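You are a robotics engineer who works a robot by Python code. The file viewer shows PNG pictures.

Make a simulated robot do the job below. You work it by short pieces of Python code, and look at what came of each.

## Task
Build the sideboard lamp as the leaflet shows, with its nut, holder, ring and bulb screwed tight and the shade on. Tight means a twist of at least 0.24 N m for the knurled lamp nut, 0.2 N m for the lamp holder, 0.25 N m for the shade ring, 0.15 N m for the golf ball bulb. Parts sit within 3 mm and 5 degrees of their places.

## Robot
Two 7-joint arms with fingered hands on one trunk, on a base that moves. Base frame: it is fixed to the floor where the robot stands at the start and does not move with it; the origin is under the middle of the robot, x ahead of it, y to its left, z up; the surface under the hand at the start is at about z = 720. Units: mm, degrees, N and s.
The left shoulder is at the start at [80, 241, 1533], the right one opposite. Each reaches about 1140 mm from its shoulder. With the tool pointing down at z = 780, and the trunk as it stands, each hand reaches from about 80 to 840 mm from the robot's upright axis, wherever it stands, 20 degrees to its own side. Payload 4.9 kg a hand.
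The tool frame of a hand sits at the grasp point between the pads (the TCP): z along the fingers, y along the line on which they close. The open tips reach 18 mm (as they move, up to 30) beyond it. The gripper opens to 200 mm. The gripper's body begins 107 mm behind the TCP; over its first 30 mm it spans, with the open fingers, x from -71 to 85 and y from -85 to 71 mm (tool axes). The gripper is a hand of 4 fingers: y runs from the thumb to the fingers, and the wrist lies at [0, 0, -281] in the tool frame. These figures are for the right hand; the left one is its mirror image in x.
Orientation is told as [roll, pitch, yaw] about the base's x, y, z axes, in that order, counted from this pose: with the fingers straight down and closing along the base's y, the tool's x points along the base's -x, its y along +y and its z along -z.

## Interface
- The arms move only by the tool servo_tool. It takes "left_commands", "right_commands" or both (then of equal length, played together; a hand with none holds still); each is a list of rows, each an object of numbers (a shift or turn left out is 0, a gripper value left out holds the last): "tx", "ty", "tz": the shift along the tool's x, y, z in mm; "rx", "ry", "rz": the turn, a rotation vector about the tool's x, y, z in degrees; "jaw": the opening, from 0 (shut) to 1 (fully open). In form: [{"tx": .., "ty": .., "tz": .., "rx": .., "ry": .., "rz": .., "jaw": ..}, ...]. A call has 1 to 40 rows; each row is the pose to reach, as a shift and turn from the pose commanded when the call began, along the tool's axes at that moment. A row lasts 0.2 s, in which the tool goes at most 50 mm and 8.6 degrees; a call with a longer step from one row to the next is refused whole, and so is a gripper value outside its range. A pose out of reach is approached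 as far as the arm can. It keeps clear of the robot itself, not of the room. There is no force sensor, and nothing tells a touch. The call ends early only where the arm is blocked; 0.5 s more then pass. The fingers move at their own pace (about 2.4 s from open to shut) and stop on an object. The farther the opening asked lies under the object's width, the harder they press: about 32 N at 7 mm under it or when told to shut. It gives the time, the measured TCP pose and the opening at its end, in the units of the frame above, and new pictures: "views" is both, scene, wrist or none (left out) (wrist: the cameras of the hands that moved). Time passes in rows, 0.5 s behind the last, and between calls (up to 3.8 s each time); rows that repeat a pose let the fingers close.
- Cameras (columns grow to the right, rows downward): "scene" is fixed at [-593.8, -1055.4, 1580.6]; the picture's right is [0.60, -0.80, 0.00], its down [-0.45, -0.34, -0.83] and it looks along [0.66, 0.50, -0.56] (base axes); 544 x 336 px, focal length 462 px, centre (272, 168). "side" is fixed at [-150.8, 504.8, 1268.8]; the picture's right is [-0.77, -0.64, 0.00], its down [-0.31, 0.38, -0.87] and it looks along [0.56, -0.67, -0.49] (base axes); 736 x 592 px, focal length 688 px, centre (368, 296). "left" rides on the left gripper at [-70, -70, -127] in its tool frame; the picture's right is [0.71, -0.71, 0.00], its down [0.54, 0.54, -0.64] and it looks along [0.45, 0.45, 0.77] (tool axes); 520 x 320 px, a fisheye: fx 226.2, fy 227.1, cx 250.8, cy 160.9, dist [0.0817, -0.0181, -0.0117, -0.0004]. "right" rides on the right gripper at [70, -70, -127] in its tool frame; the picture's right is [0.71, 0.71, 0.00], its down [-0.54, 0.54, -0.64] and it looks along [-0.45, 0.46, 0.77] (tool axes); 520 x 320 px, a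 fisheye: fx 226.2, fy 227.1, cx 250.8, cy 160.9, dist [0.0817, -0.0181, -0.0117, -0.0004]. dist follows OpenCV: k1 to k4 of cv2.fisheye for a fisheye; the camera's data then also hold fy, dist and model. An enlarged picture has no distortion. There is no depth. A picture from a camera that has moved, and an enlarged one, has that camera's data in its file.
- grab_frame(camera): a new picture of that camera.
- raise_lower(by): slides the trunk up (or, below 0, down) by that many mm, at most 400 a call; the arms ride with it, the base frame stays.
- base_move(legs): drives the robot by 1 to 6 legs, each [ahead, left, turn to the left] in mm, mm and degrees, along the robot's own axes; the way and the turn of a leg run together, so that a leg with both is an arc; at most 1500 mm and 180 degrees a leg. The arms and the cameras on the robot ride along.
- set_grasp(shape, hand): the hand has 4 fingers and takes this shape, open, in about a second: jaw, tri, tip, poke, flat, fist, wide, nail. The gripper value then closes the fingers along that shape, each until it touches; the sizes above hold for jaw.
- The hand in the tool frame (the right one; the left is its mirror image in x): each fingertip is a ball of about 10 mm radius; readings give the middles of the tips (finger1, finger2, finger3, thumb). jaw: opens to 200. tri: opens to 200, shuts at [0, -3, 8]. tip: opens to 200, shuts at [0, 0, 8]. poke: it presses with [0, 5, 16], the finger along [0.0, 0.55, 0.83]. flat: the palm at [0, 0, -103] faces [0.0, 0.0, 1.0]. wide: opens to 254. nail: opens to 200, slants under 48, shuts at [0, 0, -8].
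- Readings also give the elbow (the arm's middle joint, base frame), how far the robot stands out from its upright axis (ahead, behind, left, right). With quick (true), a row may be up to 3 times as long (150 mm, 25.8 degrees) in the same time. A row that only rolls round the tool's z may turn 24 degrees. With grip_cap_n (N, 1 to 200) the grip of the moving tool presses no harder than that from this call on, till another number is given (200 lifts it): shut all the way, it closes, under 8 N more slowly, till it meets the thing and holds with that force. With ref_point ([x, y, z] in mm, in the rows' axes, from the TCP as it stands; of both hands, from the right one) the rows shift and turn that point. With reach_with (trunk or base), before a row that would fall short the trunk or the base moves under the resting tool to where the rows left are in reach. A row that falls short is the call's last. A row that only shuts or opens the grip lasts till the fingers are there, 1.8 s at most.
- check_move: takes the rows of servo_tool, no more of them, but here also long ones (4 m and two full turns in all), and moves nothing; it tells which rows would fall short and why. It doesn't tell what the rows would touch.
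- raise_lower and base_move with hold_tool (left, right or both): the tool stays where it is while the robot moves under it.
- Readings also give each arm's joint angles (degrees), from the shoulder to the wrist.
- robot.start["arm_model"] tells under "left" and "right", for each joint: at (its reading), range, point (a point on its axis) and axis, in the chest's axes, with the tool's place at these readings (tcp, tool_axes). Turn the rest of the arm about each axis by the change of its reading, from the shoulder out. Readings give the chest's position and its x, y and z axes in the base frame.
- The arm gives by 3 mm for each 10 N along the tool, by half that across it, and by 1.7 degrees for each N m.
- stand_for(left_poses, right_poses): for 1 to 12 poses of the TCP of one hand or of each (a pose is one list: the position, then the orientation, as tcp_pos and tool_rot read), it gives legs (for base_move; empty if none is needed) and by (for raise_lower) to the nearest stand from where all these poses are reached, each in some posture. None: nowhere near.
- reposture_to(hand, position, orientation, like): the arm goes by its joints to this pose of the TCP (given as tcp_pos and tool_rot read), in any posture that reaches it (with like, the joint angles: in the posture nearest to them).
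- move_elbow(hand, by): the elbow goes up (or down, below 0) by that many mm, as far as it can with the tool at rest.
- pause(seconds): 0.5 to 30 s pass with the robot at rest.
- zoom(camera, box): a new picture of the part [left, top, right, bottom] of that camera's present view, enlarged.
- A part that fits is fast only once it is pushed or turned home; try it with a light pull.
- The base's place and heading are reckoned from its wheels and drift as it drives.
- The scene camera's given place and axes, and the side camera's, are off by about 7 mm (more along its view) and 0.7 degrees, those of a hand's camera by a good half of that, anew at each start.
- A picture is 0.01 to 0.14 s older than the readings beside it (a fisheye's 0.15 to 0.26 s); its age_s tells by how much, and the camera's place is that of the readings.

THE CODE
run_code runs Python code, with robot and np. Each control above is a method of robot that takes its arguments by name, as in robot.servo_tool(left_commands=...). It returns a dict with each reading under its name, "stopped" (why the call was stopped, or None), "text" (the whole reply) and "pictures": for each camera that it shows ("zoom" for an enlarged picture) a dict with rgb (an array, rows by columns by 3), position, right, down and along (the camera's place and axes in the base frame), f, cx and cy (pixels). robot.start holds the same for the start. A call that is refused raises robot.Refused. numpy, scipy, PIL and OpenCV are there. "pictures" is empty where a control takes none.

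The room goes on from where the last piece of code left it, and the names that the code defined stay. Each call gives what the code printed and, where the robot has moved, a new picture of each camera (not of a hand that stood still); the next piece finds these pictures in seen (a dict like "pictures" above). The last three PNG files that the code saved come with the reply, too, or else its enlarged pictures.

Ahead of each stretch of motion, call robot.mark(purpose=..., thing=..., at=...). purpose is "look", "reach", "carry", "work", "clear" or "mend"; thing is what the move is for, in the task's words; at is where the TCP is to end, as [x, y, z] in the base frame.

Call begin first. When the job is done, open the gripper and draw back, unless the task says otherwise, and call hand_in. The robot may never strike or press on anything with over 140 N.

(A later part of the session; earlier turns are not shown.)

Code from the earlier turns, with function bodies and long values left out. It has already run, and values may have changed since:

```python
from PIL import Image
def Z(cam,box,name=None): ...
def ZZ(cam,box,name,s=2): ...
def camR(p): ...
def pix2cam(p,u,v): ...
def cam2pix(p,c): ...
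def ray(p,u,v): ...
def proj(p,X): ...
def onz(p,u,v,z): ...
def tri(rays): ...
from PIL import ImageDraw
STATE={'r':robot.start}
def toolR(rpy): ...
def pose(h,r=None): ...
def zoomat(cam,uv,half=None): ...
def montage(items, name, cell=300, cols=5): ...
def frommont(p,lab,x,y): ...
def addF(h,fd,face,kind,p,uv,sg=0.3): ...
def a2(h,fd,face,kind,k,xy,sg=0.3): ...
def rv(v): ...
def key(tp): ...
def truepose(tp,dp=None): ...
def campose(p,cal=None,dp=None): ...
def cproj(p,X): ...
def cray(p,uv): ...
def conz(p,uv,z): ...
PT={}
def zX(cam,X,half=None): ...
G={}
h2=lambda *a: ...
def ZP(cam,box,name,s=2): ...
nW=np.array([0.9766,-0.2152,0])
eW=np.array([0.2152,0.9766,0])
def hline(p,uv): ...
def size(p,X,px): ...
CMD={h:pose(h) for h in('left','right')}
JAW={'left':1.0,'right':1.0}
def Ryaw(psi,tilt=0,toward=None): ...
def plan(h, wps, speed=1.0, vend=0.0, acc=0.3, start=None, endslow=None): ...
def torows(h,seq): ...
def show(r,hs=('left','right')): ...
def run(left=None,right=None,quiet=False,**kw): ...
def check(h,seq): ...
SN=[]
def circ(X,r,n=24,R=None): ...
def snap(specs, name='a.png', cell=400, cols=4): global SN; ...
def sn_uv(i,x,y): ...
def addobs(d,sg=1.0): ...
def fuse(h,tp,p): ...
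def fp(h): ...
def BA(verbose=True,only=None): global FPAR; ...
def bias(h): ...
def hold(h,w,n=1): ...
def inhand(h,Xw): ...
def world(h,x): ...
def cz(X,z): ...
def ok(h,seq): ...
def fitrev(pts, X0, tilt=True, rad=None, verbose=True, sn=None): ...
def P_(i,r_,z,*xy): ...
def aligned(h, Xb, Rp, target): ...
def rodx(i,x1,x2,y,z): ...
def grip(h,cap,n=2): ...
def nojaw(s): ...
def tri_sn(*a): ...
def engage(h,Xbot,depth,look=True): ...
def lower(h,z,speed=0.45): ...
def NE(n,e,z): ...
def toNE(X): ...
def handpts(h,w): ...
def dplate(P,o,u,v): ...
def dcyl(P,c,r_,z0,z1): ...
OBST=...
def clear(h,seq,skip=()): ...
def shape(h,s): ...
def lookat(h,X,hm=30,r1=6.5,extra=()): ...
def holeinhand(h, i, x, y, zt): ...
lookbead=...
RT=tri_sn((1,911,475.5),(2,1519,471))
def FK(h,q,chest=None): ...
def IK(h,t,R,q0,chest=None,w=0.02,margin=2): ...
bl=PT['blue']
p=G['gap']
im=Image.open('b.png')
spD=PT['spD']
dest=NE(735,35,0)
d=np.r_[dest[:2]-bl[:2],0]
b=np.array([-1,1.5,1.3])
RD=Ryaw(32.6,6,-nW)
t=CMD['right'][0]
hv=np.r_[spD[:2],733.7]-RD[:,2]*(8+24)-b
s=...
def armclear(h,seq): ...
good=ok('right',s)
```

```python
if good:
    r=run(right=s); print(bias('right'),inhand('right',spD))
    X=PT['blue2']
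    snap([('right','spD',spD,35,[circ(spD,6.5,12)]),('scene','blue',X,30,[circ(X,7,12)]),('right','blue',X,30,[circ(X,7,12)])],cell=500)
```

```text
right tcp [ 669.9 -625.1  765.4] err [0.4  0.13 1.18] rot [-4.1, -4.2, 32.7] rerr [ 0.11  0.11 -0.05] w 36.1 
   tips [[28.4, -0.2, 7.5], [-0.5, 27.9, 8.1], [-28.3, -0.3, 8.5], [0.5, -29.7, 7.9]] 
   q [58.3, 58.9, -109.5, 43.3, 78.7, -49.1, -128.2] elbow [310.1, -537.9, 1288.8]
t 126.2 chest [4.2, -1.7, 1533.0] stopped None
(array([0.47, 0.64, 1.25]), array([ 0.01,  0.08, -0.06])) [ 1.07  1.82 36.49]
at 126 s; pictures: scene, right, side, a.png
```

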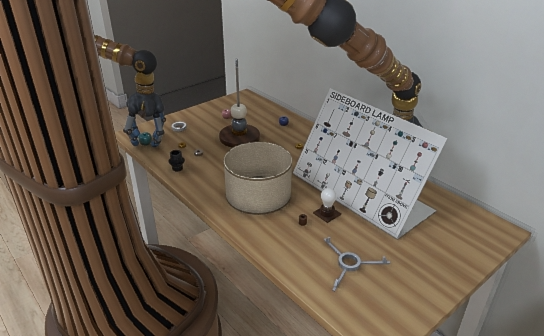

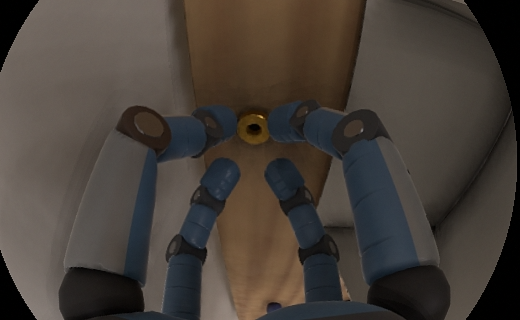

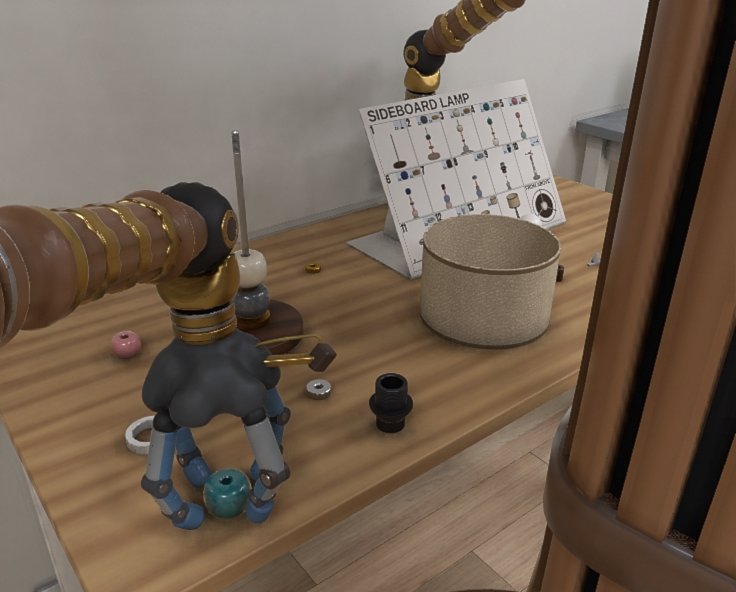

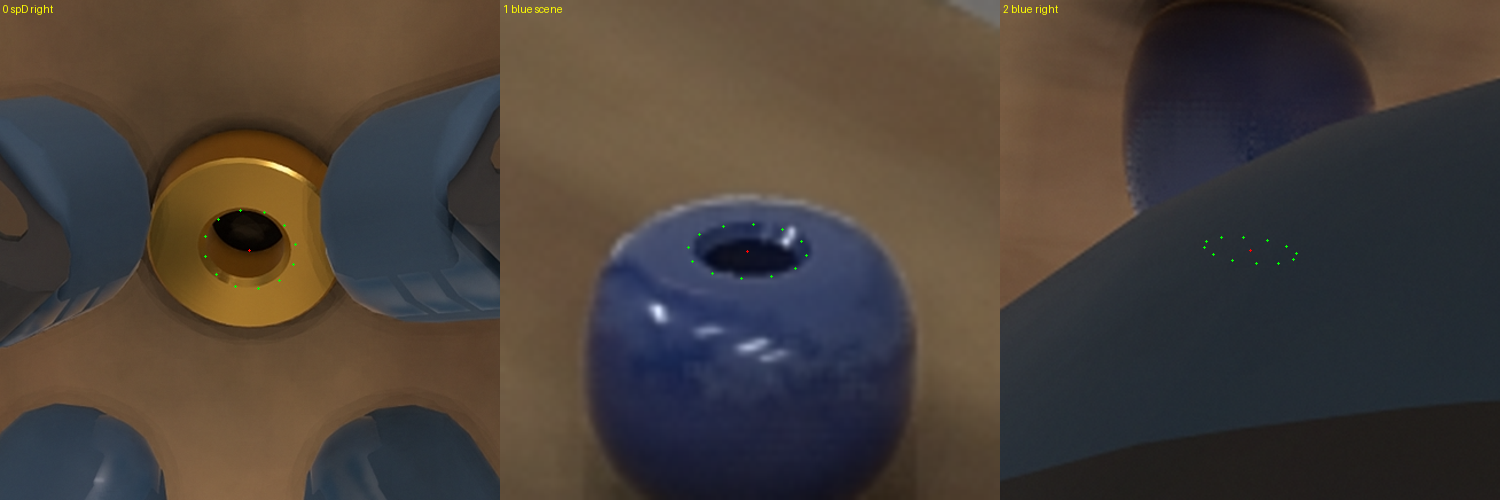

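```python
PT['blue2']=conz(SN[1][1],sn_uv(1,751,249),749.4); print(PT['blue2'])
b=np.array([0.2,1.0,1.2]); R0=Ryaw(32.6)
tD=np.r_[spD[:2],733.7]-RD[:,2]*8-b
robot.mark(purpose='reach',thing='brass spacer',at=tD.round(1).tolist())
r=run(right=plan('right',[(tD,None,35)],speed=0.3)); print(bias('right'))
s=plan('right',[(NE(776,-440,740.2)-b,Ryaw(32.6,1,-nW),33,20),(NE(772,-130,740.2)-b,R0,33,50),(NE(730,-62,740.2)-b,R0,33,30),(NE(680,-50,740.2)-b,R0,33)],speed=0.45,acc=0.12)
clear('right',[(a+b,R_,j) for a,R_,j in s]); print(len(s))
robot.mark(purpose='work',thing='brass spacer',at=s[-1][0].round(1).tolist())
if ok('right',s):
    r=run(right=s); print(bias('right'))
    X=NE(686,-51,729)
    snap([('right','sp',X,35,[circ(X,6.5,12)]),('side','sp',X,50,[circ(X,6.5,12)]),('scene','sp',X,50,[circ(X,6.5,12)])],cell=500)
```

```text
[ 726.11 -123.97  749.4 ]
right tcp [ 671.1 -621.8  741.5] err [0.35 3.47 1.04] rot [-4.1, -4.2, 32.6] rerr [ 0.11  0.11 -0.15] w 35.4 
   tips [[28.4, -0.2, 7.5], [-0.5, 27.9, 8.1], [-28.3, -0.3, 8.5], [-0.1, -28.4, 7.7]] 
   q [54.4, 56.2, -106.7, 35.6, 80.6, -47.7, -133.1] elbow [322.2, -512.7, 1275.0]
t 127.0 chest [4.7, -1.3, 1533.0] stopped None
(array([0.75, 3.11, 0.78]), array([ 0.09,  0.12, -0.09]))
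{'wall': (10.4, 0, [0.0, -70.0, -48.0]), 'base': (36.9, 26, [0.0, 60.0, -29.0]), 'strut': (13.0, 10, [69.0, 0.0, -48.0]), 'foot': (15.9, 13, [44.0, 0.0, -6.0]), 'blue': (16.9, 24, [-55.0, 0.0, -20.0])}
27
right tcp [ 653.5 -193.7  740.7] err [0.37 2.47 1.7 ] rot [-0.2, -0.1, 32.6] rerr [-0.11 -0.19 -0.  ] w 33.8 
   tips [[27.4, -0.5, 7.8], [0.0, 26.3, 7.1], [-27.3, 0.1, 7.9], [0.1, -26.4, 8.0]] 
   q [34.7, 56.1, -116.0, 66.5, 63.4, -56.1, -74.3] elbow [398.2, -415.5, 1269.5]
t 133.6 chest [5.1, 1.3, 1533.2] stopped None
(array([0.03, 2.07, 1.79]), array([-0.16, -0.15, -0.02]))
at 134 s; pictures: scene, right, side, a.png
```

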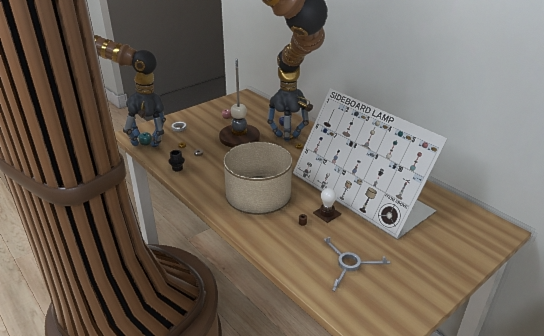

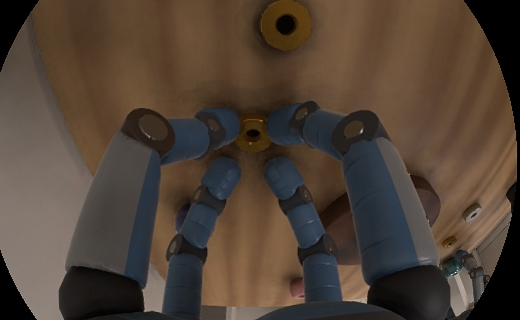

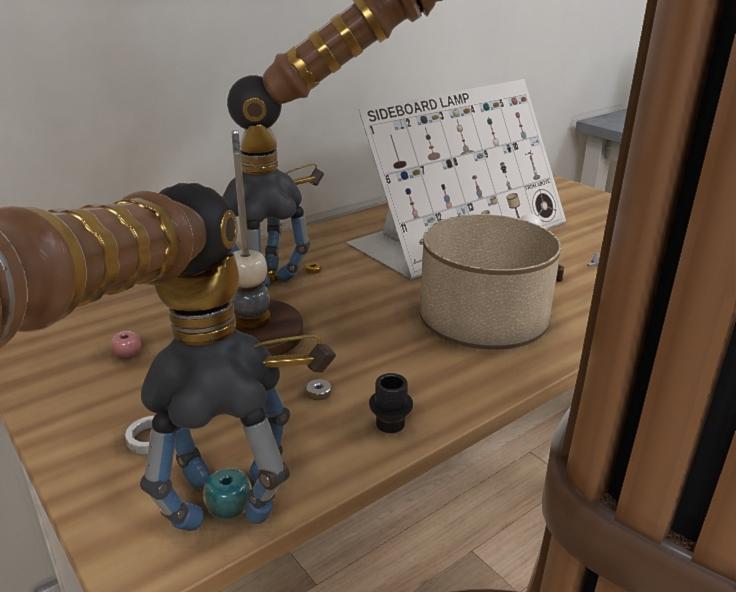

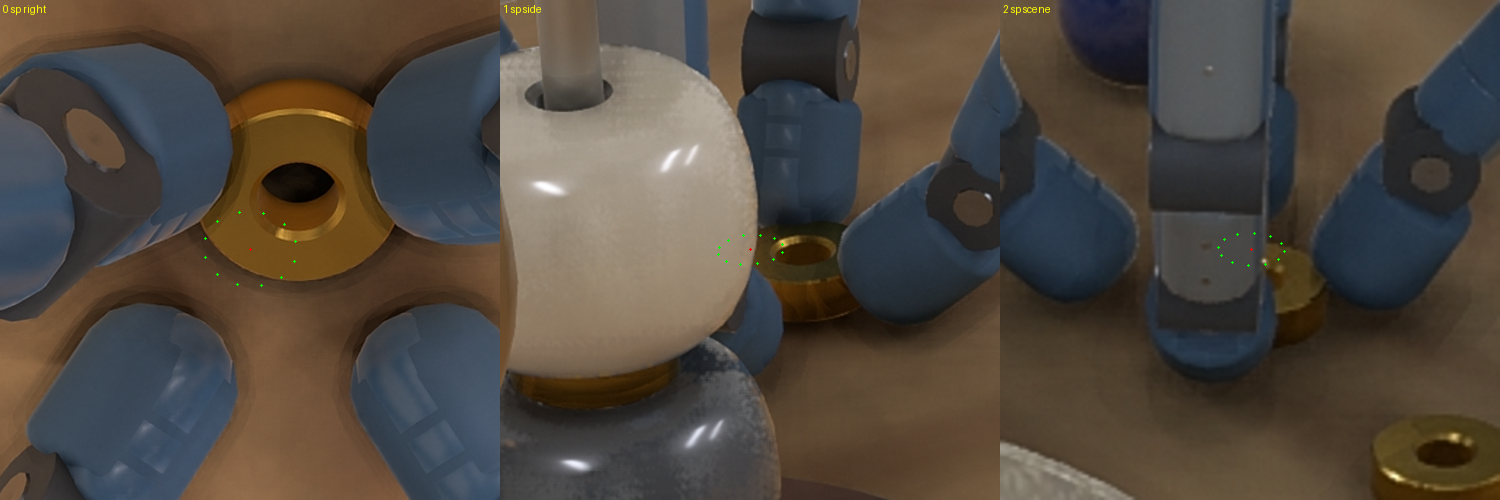

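```python
PT['spD2']=tri_sn((0,298,201),(1,803,249)); print(toNE(PT['spD2']))
sp=PT['spD2']; b=np.array([0,2.0,1.5])
t=CMD['right'][0]; hv=np.r_[sp[:2],772]-b
robot.mark(purpose='reach',thing='brass spacer',at=[float(sp[0]),float(sp[1]),723])
r=run(right=plan('right',[(t+[0,0,16],None,42,8),(hv,Ryaw(8),60)],speed=0.8),quiet=True)
shape('right','nail')
t,R=CMD['right']
s=[(t,R,38/200)]+plan('right',[(np.r_[t[:2],735],None,38)],speed=0.4,start=(t,R)); s=[(a,b_,38/200) for a,b_,_ in s]
r=run(right=s); print(bias('right'),inhand('right',sp))
snap([('right','sp',sp,40,[circ(sp,6.5,12)]),('side','sp',sp,50,[circ(sp,6.5,12)]),('scene','sp',sp,50,[circ(sp,6.5,12)])],cell=500)
```

```text
tri [ 650.82 -204.11  729.23] [0.1, 0.1]
[679.51 -59.28 729.23]
right tcp [ 650.6 -203.2  771.5] err [-0.22  2.91  1.  ] rot [0.0, 0.0, 8.1] rerr [0.  0.  0.1] w 191.4 
   tips [[136.2, 0.0, -4.9], [-0.5, 108.7, 9.7], [-142.0, 0.1, -9.5], [-0.7, -109.2, 9.2]] 
   q [39.3, 56.1, -113.1, 72.4, 60.3, -61.3, -50.1] elbow [385.1, -439.4, 1268.9]
t 136.5 chest [5.2, 1.2, 1532.9] stopped None
right tcp [ 651.3 -204.9  735.9] err [0.48 1.21 0.9 ] rot [0.1, 0.1, 8.3] rerr [0.08 0.11 0.3 ] w 38.3 
   tips [[141.6, -0.1, -9.3], [0.3, 27.7, -7.9], [-144.0, 0.2, -11.5], [-1.1, -28.6, -7.8]] 
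   q [36.7, 53.9, -113.4, 66.0, 61.1, -57.7, -52.6] elbow [384.9, -421.5, 1257.6]
t 140.9 chest [5.3, 1.3, 1533.2] stopped None
(array([0.73, 1.88, 1.15]), array([-0.01,  0.08,  0.29])) [0.7  0.22 6.93]
at 141 s; pictures: scene, right, side, a.png
```

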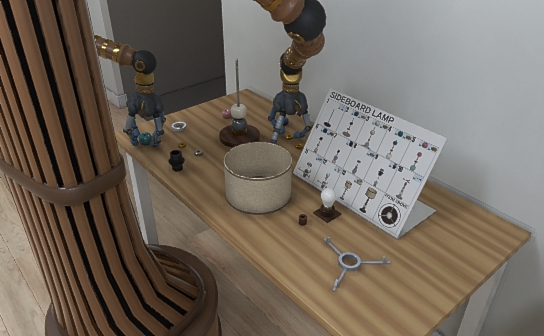

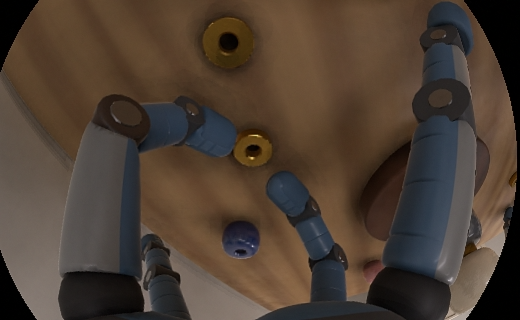

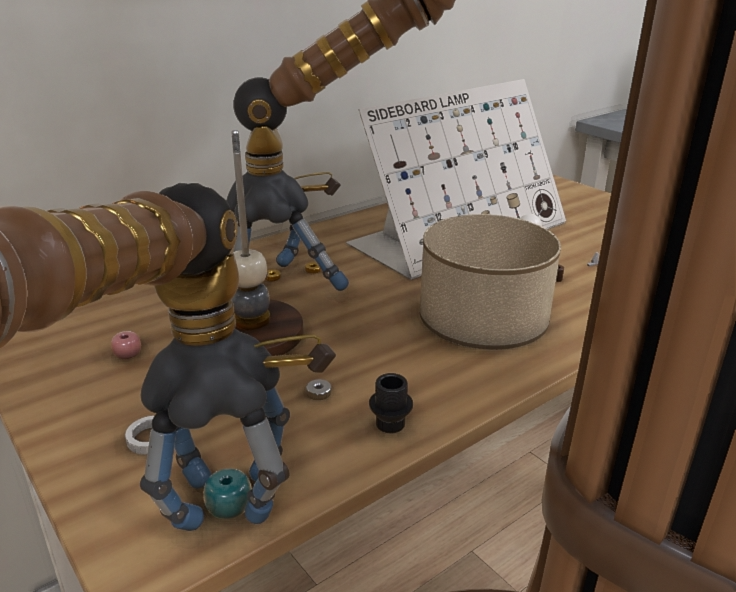

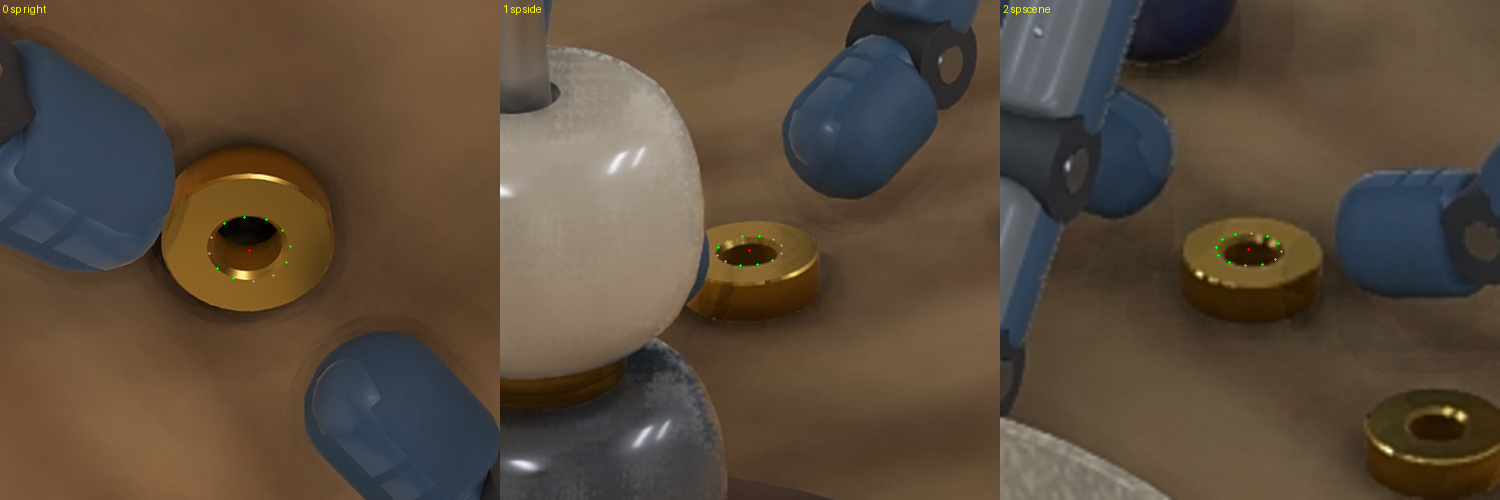

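```python
def nailpick(h,xy,bz):
    t,R=CMD[h]; t=np.r_[xy,721.6-bz]
    s=plan(h,[(t,None,38)],speed=0.2)
    r=run(**{h:s+[(t,R,38/200),(t,R,0),(t,R,0),(t,R,0)]},grip_cap_n=5,quiet=True); print('shut',r[h+'_grip_width'],r[h+'_tcp_pos'],r[h+'_fingertips'])
    robot.mark(purpose='carry',thing='brass spacer',at=[537,-57,1037])
    r=run(**{h:[(t+[0,0,dz],R,None) for dz in (4,11,19,27)]},quiet=True); print('lift',r[h+'_grip_width'],r[h+'_fingertips'])
    return r[h+'_grip_width']>19
robot.mark(purpose='reach',thing='brass spacer',at=[float(sp[0]),float(sp[1]),722.8])
if nailpick('right',CMD['right'][0][:2]+[-0.4,0,],1.2):
    b=np.array([-1.5,1.5,1.2]); tg=np.r_[RT[:2],1037.5]-b; t=CMD['right'][0]
    s=nojaw(plan('right',[(t+[-5,0,130],None,None,60),([620,-170,1062],Ryaw(3),None,60),(np.r_[tg[:2],1058],Ryaw(0),None,18),(tg,None,None)],speed=0.8,acc=0.16))
    if ok('right',s):
        r=run(right=s); print(bias('right'))
        X=world('right',[0,0,-7]); lookat('right',X,28,6.5,[circ(X,13.8,24),circ(X-[0,0,9],13.8,24)])
```

```text
shut 23.2 [652.0, -204.9, 725.1] [[135.5, -0.8, -3.4], [-0.8, 21.1, -8.3], [-133.7, -0.2, -4.6], [0.2, -20.6, -8.3]]
lift 23.2 [[122.6, -0.8, 2.8], [-0.8, 21.1, -8.3], [-120.4, 0.7, 4.0], [0.2, -20.6, -8.3]]
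right tcp [ 536.1  -54.7 1037.7] err [-2.05  4.19  1.4 ] rot [0.0, 0.0, 0.2] rerr [0.  0.  0.2] w 23.2 
   tips [[121.6, 0.4, 4.1], [-0.8, 21.1, -8.3], [-120.4, 0.7, 4.0], [0.2, -20.6, -8.3]] 
   q [36.9, 68.8, -104.3, 114.7, 64.8, -86.6, -8.9] elbow [434.8, -458.9, 1361.8]
t 148.9 chest [6.2, 1.0, 1533.7] stopped None
(array([-0.75,  4.14,  2.  ]), array([0.04, 0.04, 0.17]))
at 149 s; pictures: scene, right, side, a.png
```

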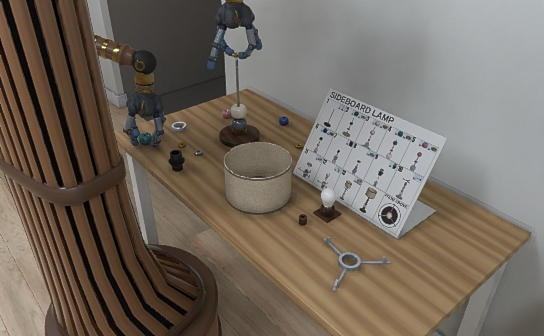

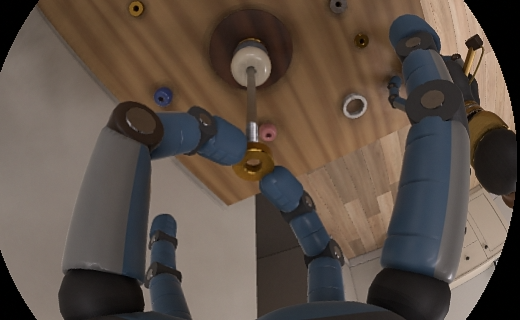

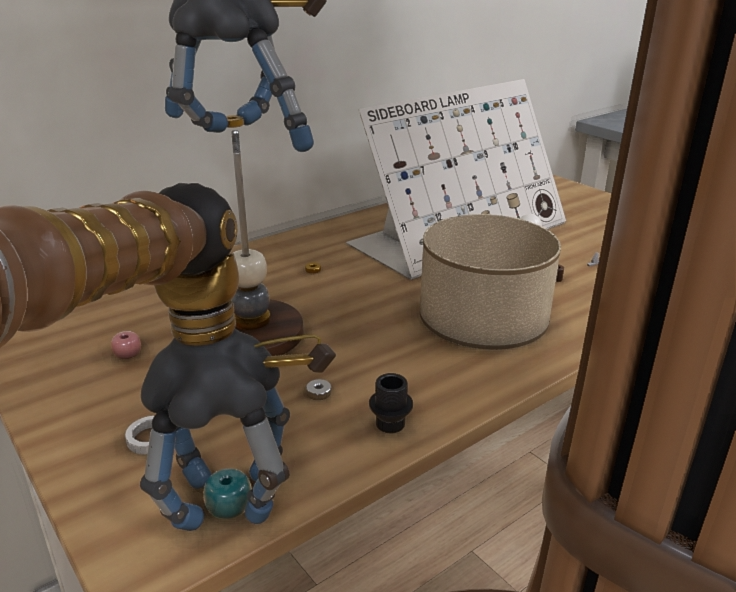

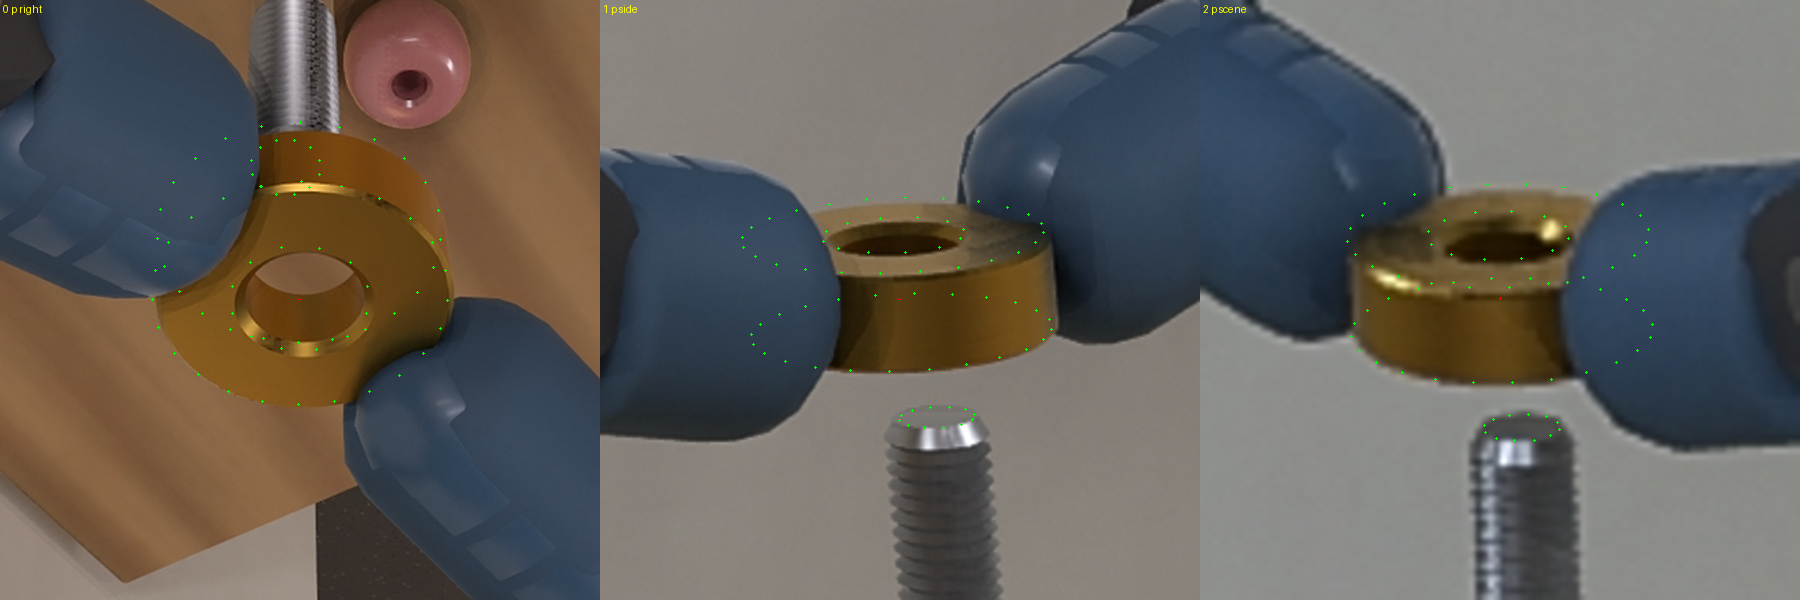

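```python
RT=tri_sn((1,937,416.5),(2,1521,427))
Xt=tri_sn((1,897,239),(2,1504,237))
engage('right',Xt-[0,0,9],15)
X=RT+[0,0,9-15]; lookat('right',X,28,6.5,[circ(X,13.8,24),circ(X-[0,0,9],13.8,24)])
```

```text
tri [ 536.59  -57.35 1027.96] [0.0, 0.0]
tri [ 537.59  -55.23 1045.01] [0.2, 0.2]
shift [-1.   -2.12 -8.05]
right tcp [ 537.1  -58.6 1013.8] err [-0.06  2.41  0.55] rot [0.0, 0.1, 0.2] rerr [-0.   0.1  0.2] w 23.3 
   tips [[121.6, 0.4, 4.1], [0.2, 21.0, -10.2], [-120.4, 0.7, 4.0], [0.2, -20.6, -8.3]] 
   q [37.3, 67.3, -106.2, 113.3, 62.7, -85.1, -9.8] elbow [428.6, -457.1, 1348.0]
t 150.6 chest [6.3, 1.1, 1533.7] stopped None
(array([-0.1 ,  3.01,  0.93]), array([-0.02,  0.11,  0.2 ]))
at 151 s; pictures: scene, right, side, a.png
```

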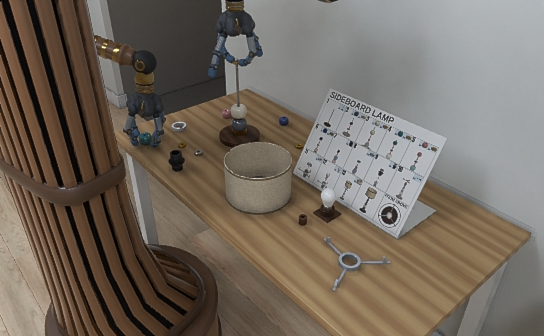

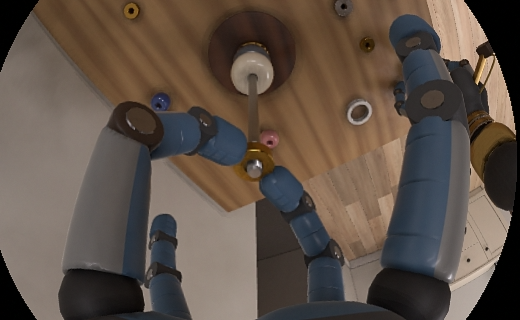

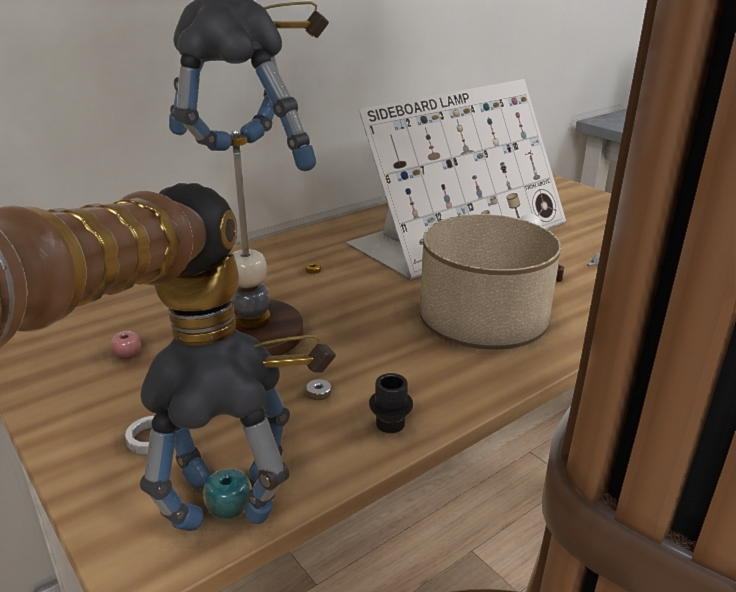

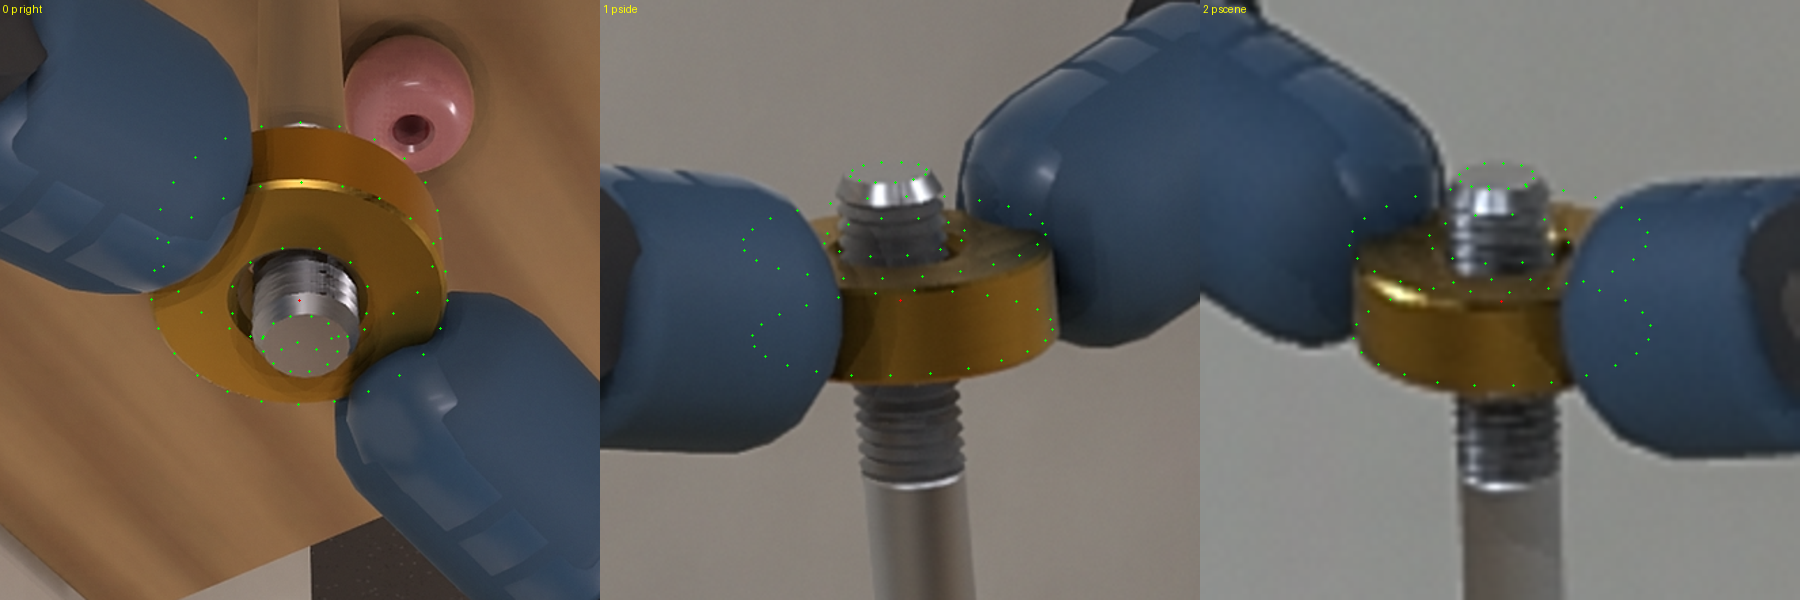

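```python
SHAPE={'left':'jaw','right':'nail'}
_hp=handpts
def handpts(h,w):
    if SHAPE[h]=='jaw': return _hp(h,w)
    H=_hp(h,w)[60:]; out=[]; k=(w-38)/2
    for a,ch in (((0,1),[(29+k,-8),(50.6+k,-23),(81.6+k*.7,-50),(56,-113)]),((0,-1),[(29+k,-8),(55+k,-12),(75+k*.7,-47),(56,-113)]),((1,0),[(145,-11),(128,-30),(100,-62),(56,-113)]),((-1,0),[(145,-11),(128,-30),(100,-62),(56,-113)])):
        for (r1,z1),(r2,z2) in zip(ch,ch[1:]):
            for s_ in np.linspace(0,1,5): r_=r1+(r2-r1)*s_; out.append([a[0]*r_,a[1]*r_,z1+(z2-z1)*s_,13 if z1<-11.5 else 11])
    return np.vstack([out,H])
OBST['stack']=lambda P:dcyl(P,RT,29,720,STK[0]); STK=[861]
robot.mark(purpose='carry',thing='brass spacer',at=[537,-57,936])
r=run(right=lower('right',935))
robot.mark(purpose='clear',thing='brass spacer',at=[537,-57,1055])
r=run(right=hold('right',40),quiet=True)
sp=PT['spC2']; b=np.array([0.3,2.0,1.2]); hv=np.r_[sp[:2],736]-b; t=CMD['right'][0]
s=plan('right',[(np.r_[t[:2],1052],None,38,20),([600,-215,1045],Ryaw(-12),38,70),(np.r_[hv[:2],880]+eW*8,Ryaw(-16),38,50),(hv,None,38)],speed=0.9)
clear('right',s); armclear('right',s); print(len(s))
robot.mark(purpose='reach',thing='brass spacer',at=hv.round(1).tolist())
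good=ok('right',s)
```

```text
right tcp [538.  -58.5 936.9] err [0.84 2.51 1.9 ] rot [0.0, 0.0, 0.2] rerr [0.  0.  0.2] w 23.4 
   tips [[121.6, 0.4, 4.1], [0.2, 21.0, -10.2], [-120.4, 0.7, 4.0], [0.1, -19.8, -8.8]] 
   q [36.9, 62.9, -111.4, 106.5, 57.4, -79.5, -12.3] elbow [414.5, -446.2, 1316.0]
t 152.7 chest [6.0, 1.4, 1533.7] stopped None
{'leaf': (26.5, 17, [72.0, -72.0, -130.0]), 'wall': (39.1, 17, [-145.0, 0.0, -11.0]), 'rod': (9.8, 2, [0.0, 29.0, -8.0])}
arm {'leaf': (58, 17)} [  48.38   52.73 -115.42   71.17   57.21  -58.75  -33.09]
18
at 154 s; pictures: scene, right, side
```

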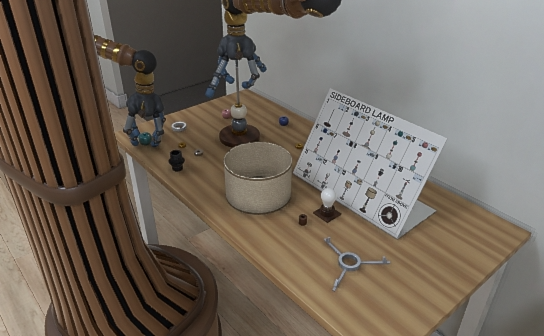

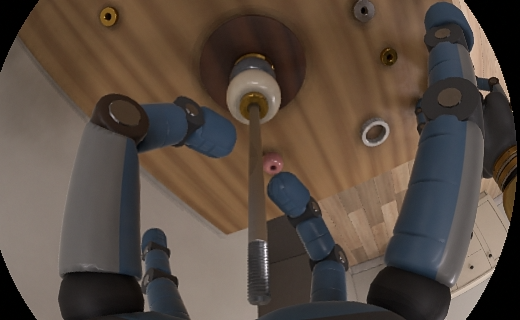

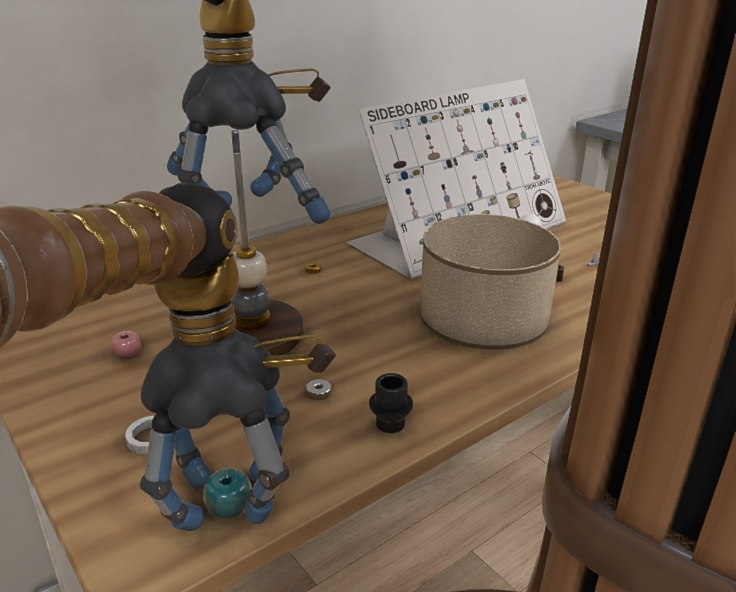

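```python
assert good
r=run(right=s); print(bias('right'),inhand('right',sp))
c=PT['teal']; HOLD=inhand('left',c); print(HOLD)
robot.mark(purpose='reach',thing='teal bead',at=CMD['left'][0].round(1).tolist())
grip('left',14); del OBST['teal']
t,R=CMD['left']; b=np.array([-1.5,1.5,1.5]); tg=RT+[0,0,37+8]-R@np.array([1.0,-2.0,-10.3])-b
robot.mark(purpose='carry',thing='teal bead',at=tg.round(1).tolist())
s=nojaw(plan('left',[(t+[15,-10,160],None,None,70),([420,70,1082],None,None,70),(np.r_[tg[:2],1080],None,None,17),(tg,None,None)],speed=0.85,acc=0.2))
JAW['left']=45/200; clear('left',s); JAW['left']=0
if ok('left',s):
    r=run(left=s); print(bias('left'))
    X=world('left',[1.0,-2.0,-10.3]); lookbead('left',X,37,24.3,38)
```

```text
right tcp [ 616.8 -273.1  734.7] err [-0.99  0.44 -0.1 ] rot [0.1, 0.0, -16.2] rerr [ 0.1  -0.03 -0.2 ] w 37.9 
   tips [[145.5, -0.2, -12.7], [0.0, 28.7, -8.1], [-146.0, 0.1, -12.8], [-0.2, -28.6, -8.2]] 
   q [48.9, 52.7, -115.5, 72.7, 56.2, -59.4, -31.9] elbow [334.3, -475.7, 1249.8]
t 158.0 chest [5.2, 0.2, 1532.7] stopped None
(array([-0.8 ,  1.14,  0.38]), array([ 0.01, -0.03, -0.15])) [-0.82  1.13  6.28]
[ 0.41 -3.52 -9.7 ]
grip w 45.4 [[-29.5, -0.8, 7.1], [-0.1, 31.3, 6.7], [31.6, -0.6, 7.5], [0.3, -30.8, 6.9]]
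{'rod': (24.8, 19, [0.0, 32.0, 8.0])}
left tcp [ 537.4  -56.2 1063.4] err [-1.51  2.97  2.45] rot [-6.5, 3.6, -90.2] rerr [-0.14 -0.    0.01] w 45.4 
   tips [[-29.5, 0.2, 6.5], [-0.1, 31.3, 6.7], [31.6, -0.6, 7.5], [0.3, -30.8, 6.9]] 
   q [18.7, 67.4, -94.4, 102.0, 72.8, -94.8, 84.3] elbow [482.8, 336.7, 1357.1]
t 165.2 chest [7.4, -1.8, 1531.2] stopped None
(array([-0.3 ,  3.19,  3.66]), array([-0.12, -0.04,  0.01]))
at 165 s; pictures: scene, right, left, side, a.png
```

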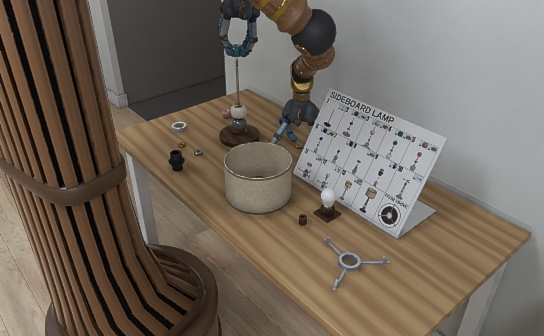

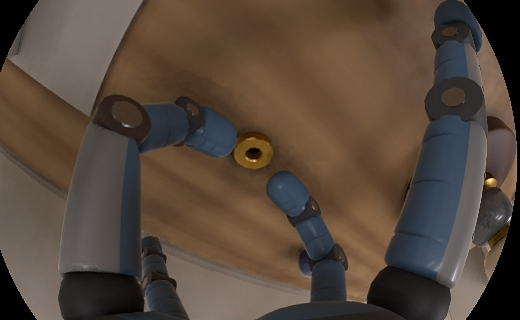

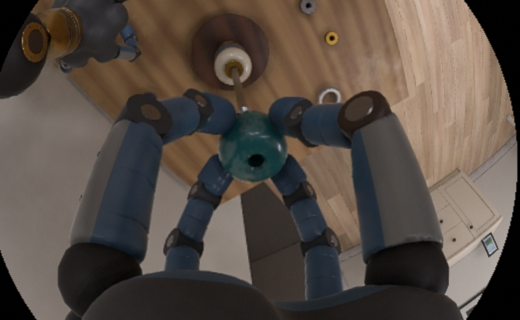

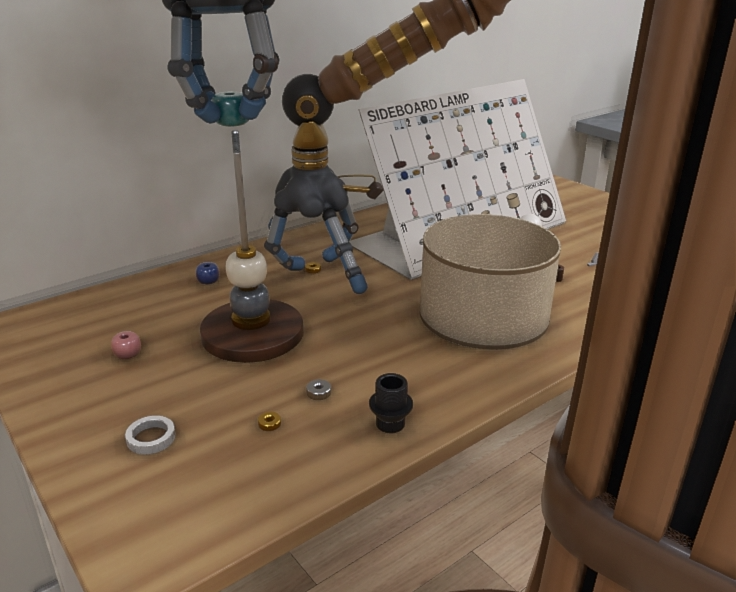

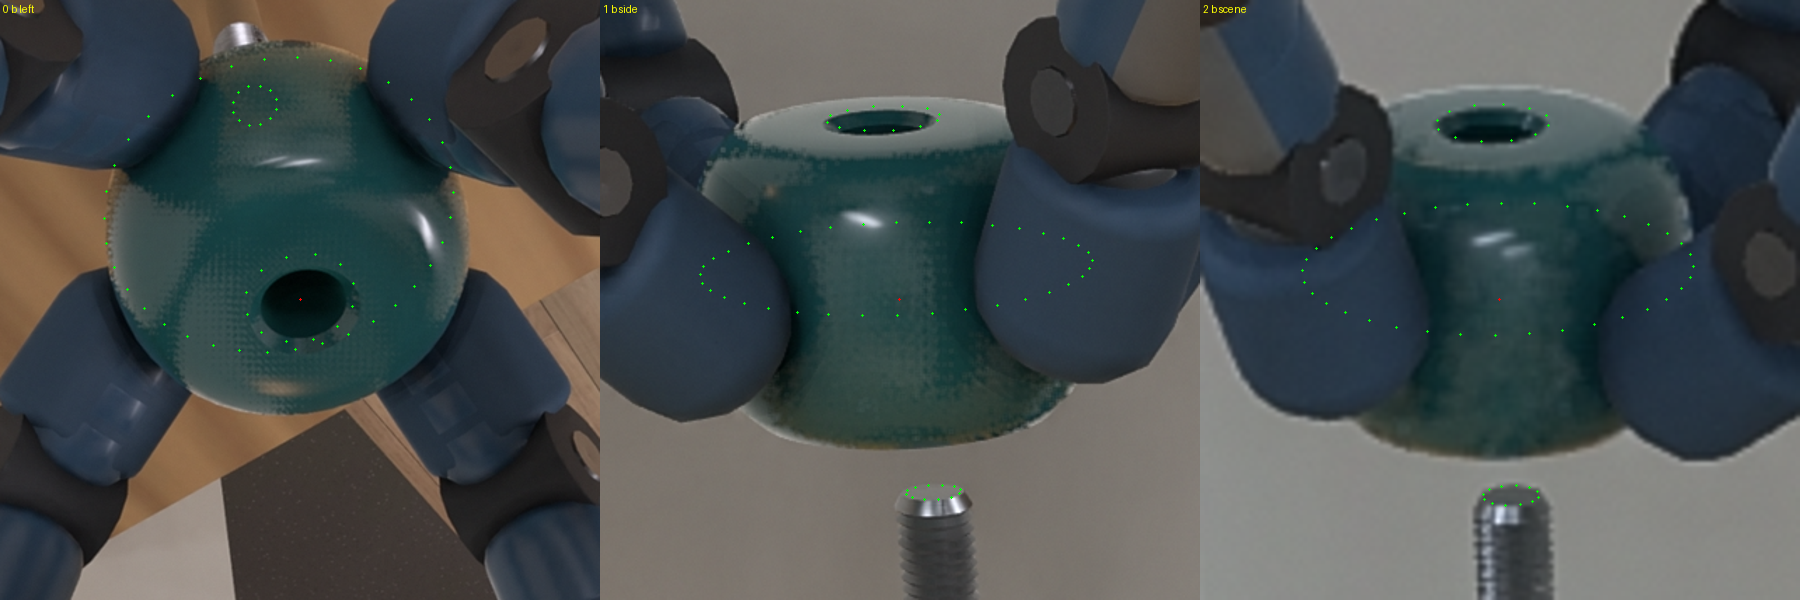

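```python
RT=tri_sn((1,933,493),(2,1511,495))
Xt=tri_sn((1,880,122),(2,1491,126))
engage('left',Xt-[0,0,37],14)
X=RT+[0,0,37-14]; lookbead('left',X,37,24.3,38)
```

```text
tri [ 536.68  -57.27 1027.94] [0.1, 0.1]
tri [ 537.98  -55.2  1074.64] [0.1, 0.1]
shift [-1.29 -2.07 -9.7 ]
left tcp [ 538.3  -59.6 1040. ] err [0.68 1.64 2.75] rot [-6.6, 3.6, -90.3] rerr [-0.14  0.1  -0.08] w 45.4 
   tips [[-29.5, 0.2, 6.5], [1.2, 31.0, 6.5], [31.6, -0.6, 7.5], [0.3, -30.8, 6.9]] 
   q [18.2, 66.1, -96.2, 100.1, 71.3, -92.8, 83.7] elbow [479.8, 330.4, 1348.5]
t 166.8 chest [8.4, -1.2, 1532.8] stopped None
(array([0.42, 1.73, 2.68]), array([-0.07,  0.1 ,  0.04]))
at 167 s; pictures: scene, left, side, a.png
```

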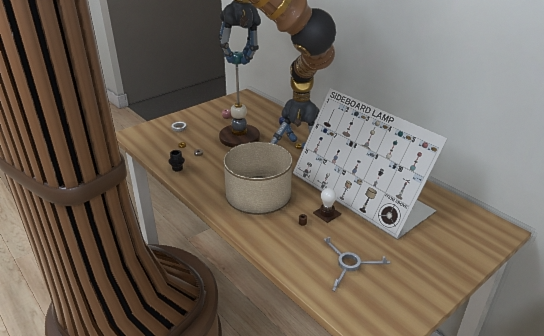

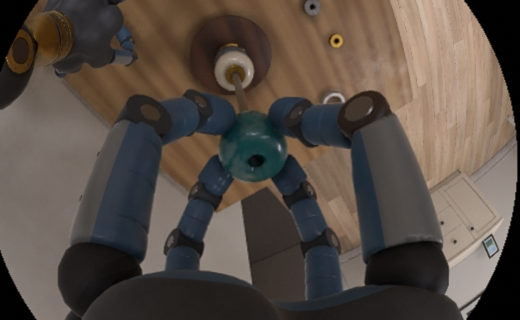

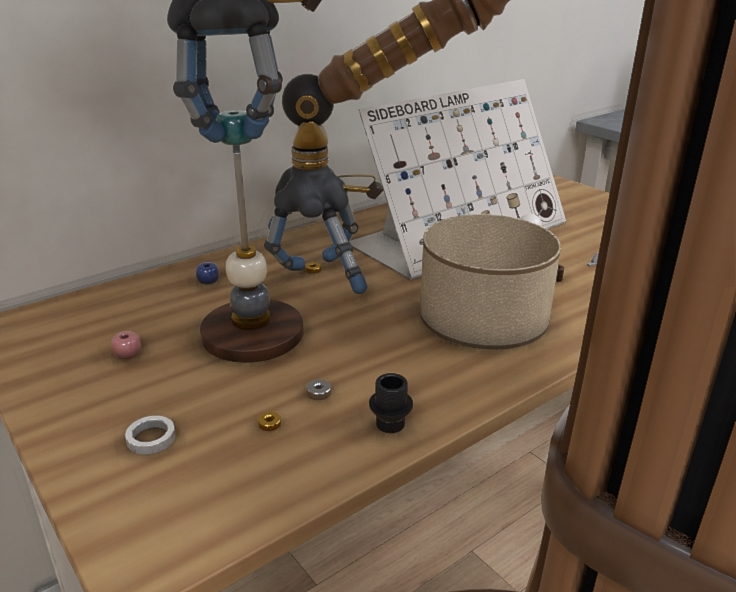

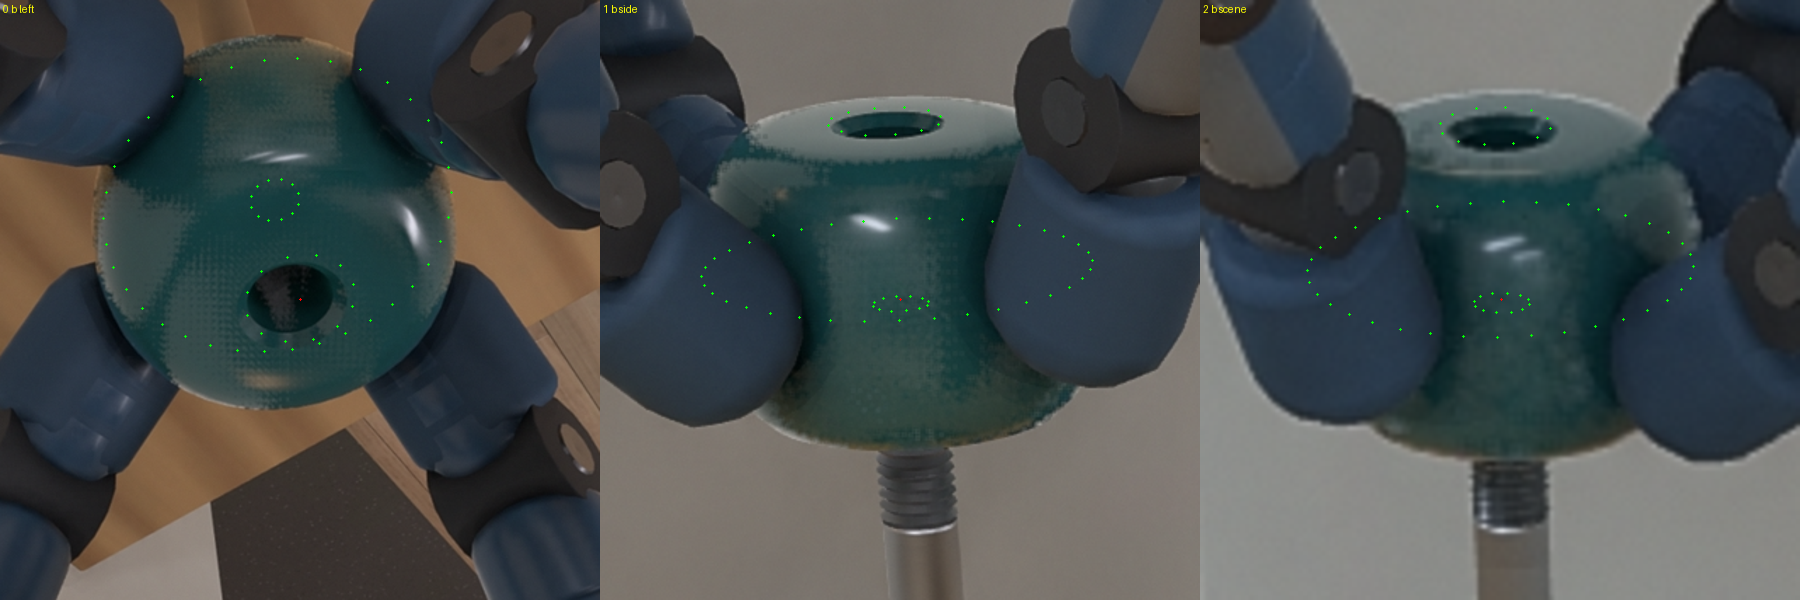

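```python
robot.mark(purpose='carry',thing='teal bead',at=[538,-59,937])
r=run(left=lower('left',935))
robot.mark(purpose='clear',thing='teal bead',at=[538,-59,1065])
r=run(left=hold('left',62),quiet=True); STK[0]=898
c=PT['pink']; b=np.array([0,1.5,2.0]); tg=np.r_[c[:2],742.3]-b
t=CMD['left'][0]
s=plan('left',[(np.r_[t[:2],1066],None,62,22),([620,85,1045],Ryaw(-90),58,70),([tg[0],tg[1],880],None,56,60),(tg,None,56)],speed=0.9)
clear('left',s,skip=['pink']); armclear('left',s); print(len(s))
robot.mark(purpose='reach',thing='pink bead',at=tg.round(1).tolist())
if ok('left',s):
    r=run(left=s); print(bias('left'),inhand('left',c))
    X=np.r_[RT[:2],746.2+12.8+41.4+9+41.8+9+37]
    snap([('left','pink',c,40,[circ(c,7)]),('side','on',X-[0,0,45],75,[circ(X,7,12)]),('right','sp',sp,35,[circ(sp,6.5,12)]),('side','sp',sp,45,[circ(sp,6.5,12)])],cell=450)
```

```text
left tcp [535.  -59.4 937.6] err [-2.62  1.84  2.6 ] rot [-6.6, 3.6, -90.3] rerr [-0.14  0.1  -0.08] w 45.3 
   tips [[-29.5, 0.2, 6.5], [0.1, 30.8, 7.8], [31.6, -0.6, 7.5], [-0.1, -29.3, 7.1]] 
   q [17.4, 60.3, -101.7, 92.0, 65.1, -85.5, 79.6] elbow [462.3, 318.5, 1305.8]
t 168.9 chest [8.4, -1.4, 1532.6] stopped None
{'rod': (21.5, 2, [41.0, 0.0, 8.0]), 'stack': (23.4, 0, [0.0, 41.0, 8.0])}
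arm {} [  26.66   50.61 -108.23   65.88   56.79  -61.32   54.5 ]
18
left tcp [634.4  92.7 741.5] err [0.92 0.68 1.2 ] rot [-0.1, -0.3, -90.1] rerr [-0.3  0.1 -0.1] w 56.2 
   tips [[-38.3, -0.2, 7.8], [0.1, 38.2, 8.2], [38.1, 1.1, 7.5], [0.5, -37.7, 7.3]] 
   q [27.8, 50.3, -107.7, 67.1, 55.8, -62.0, 54.3] elbow [395.0, 362.6, 1237.4]
t 174.5 chest [8.2, -0.7, 1532.7] stopped None
(array([1.32, 0.82, 1.7 ]), array([-0.26,  0.07, -0.13])) [ 0.65 -1.33 -7.63]
at 174 s; pictures: scene, left, side, a.png
```

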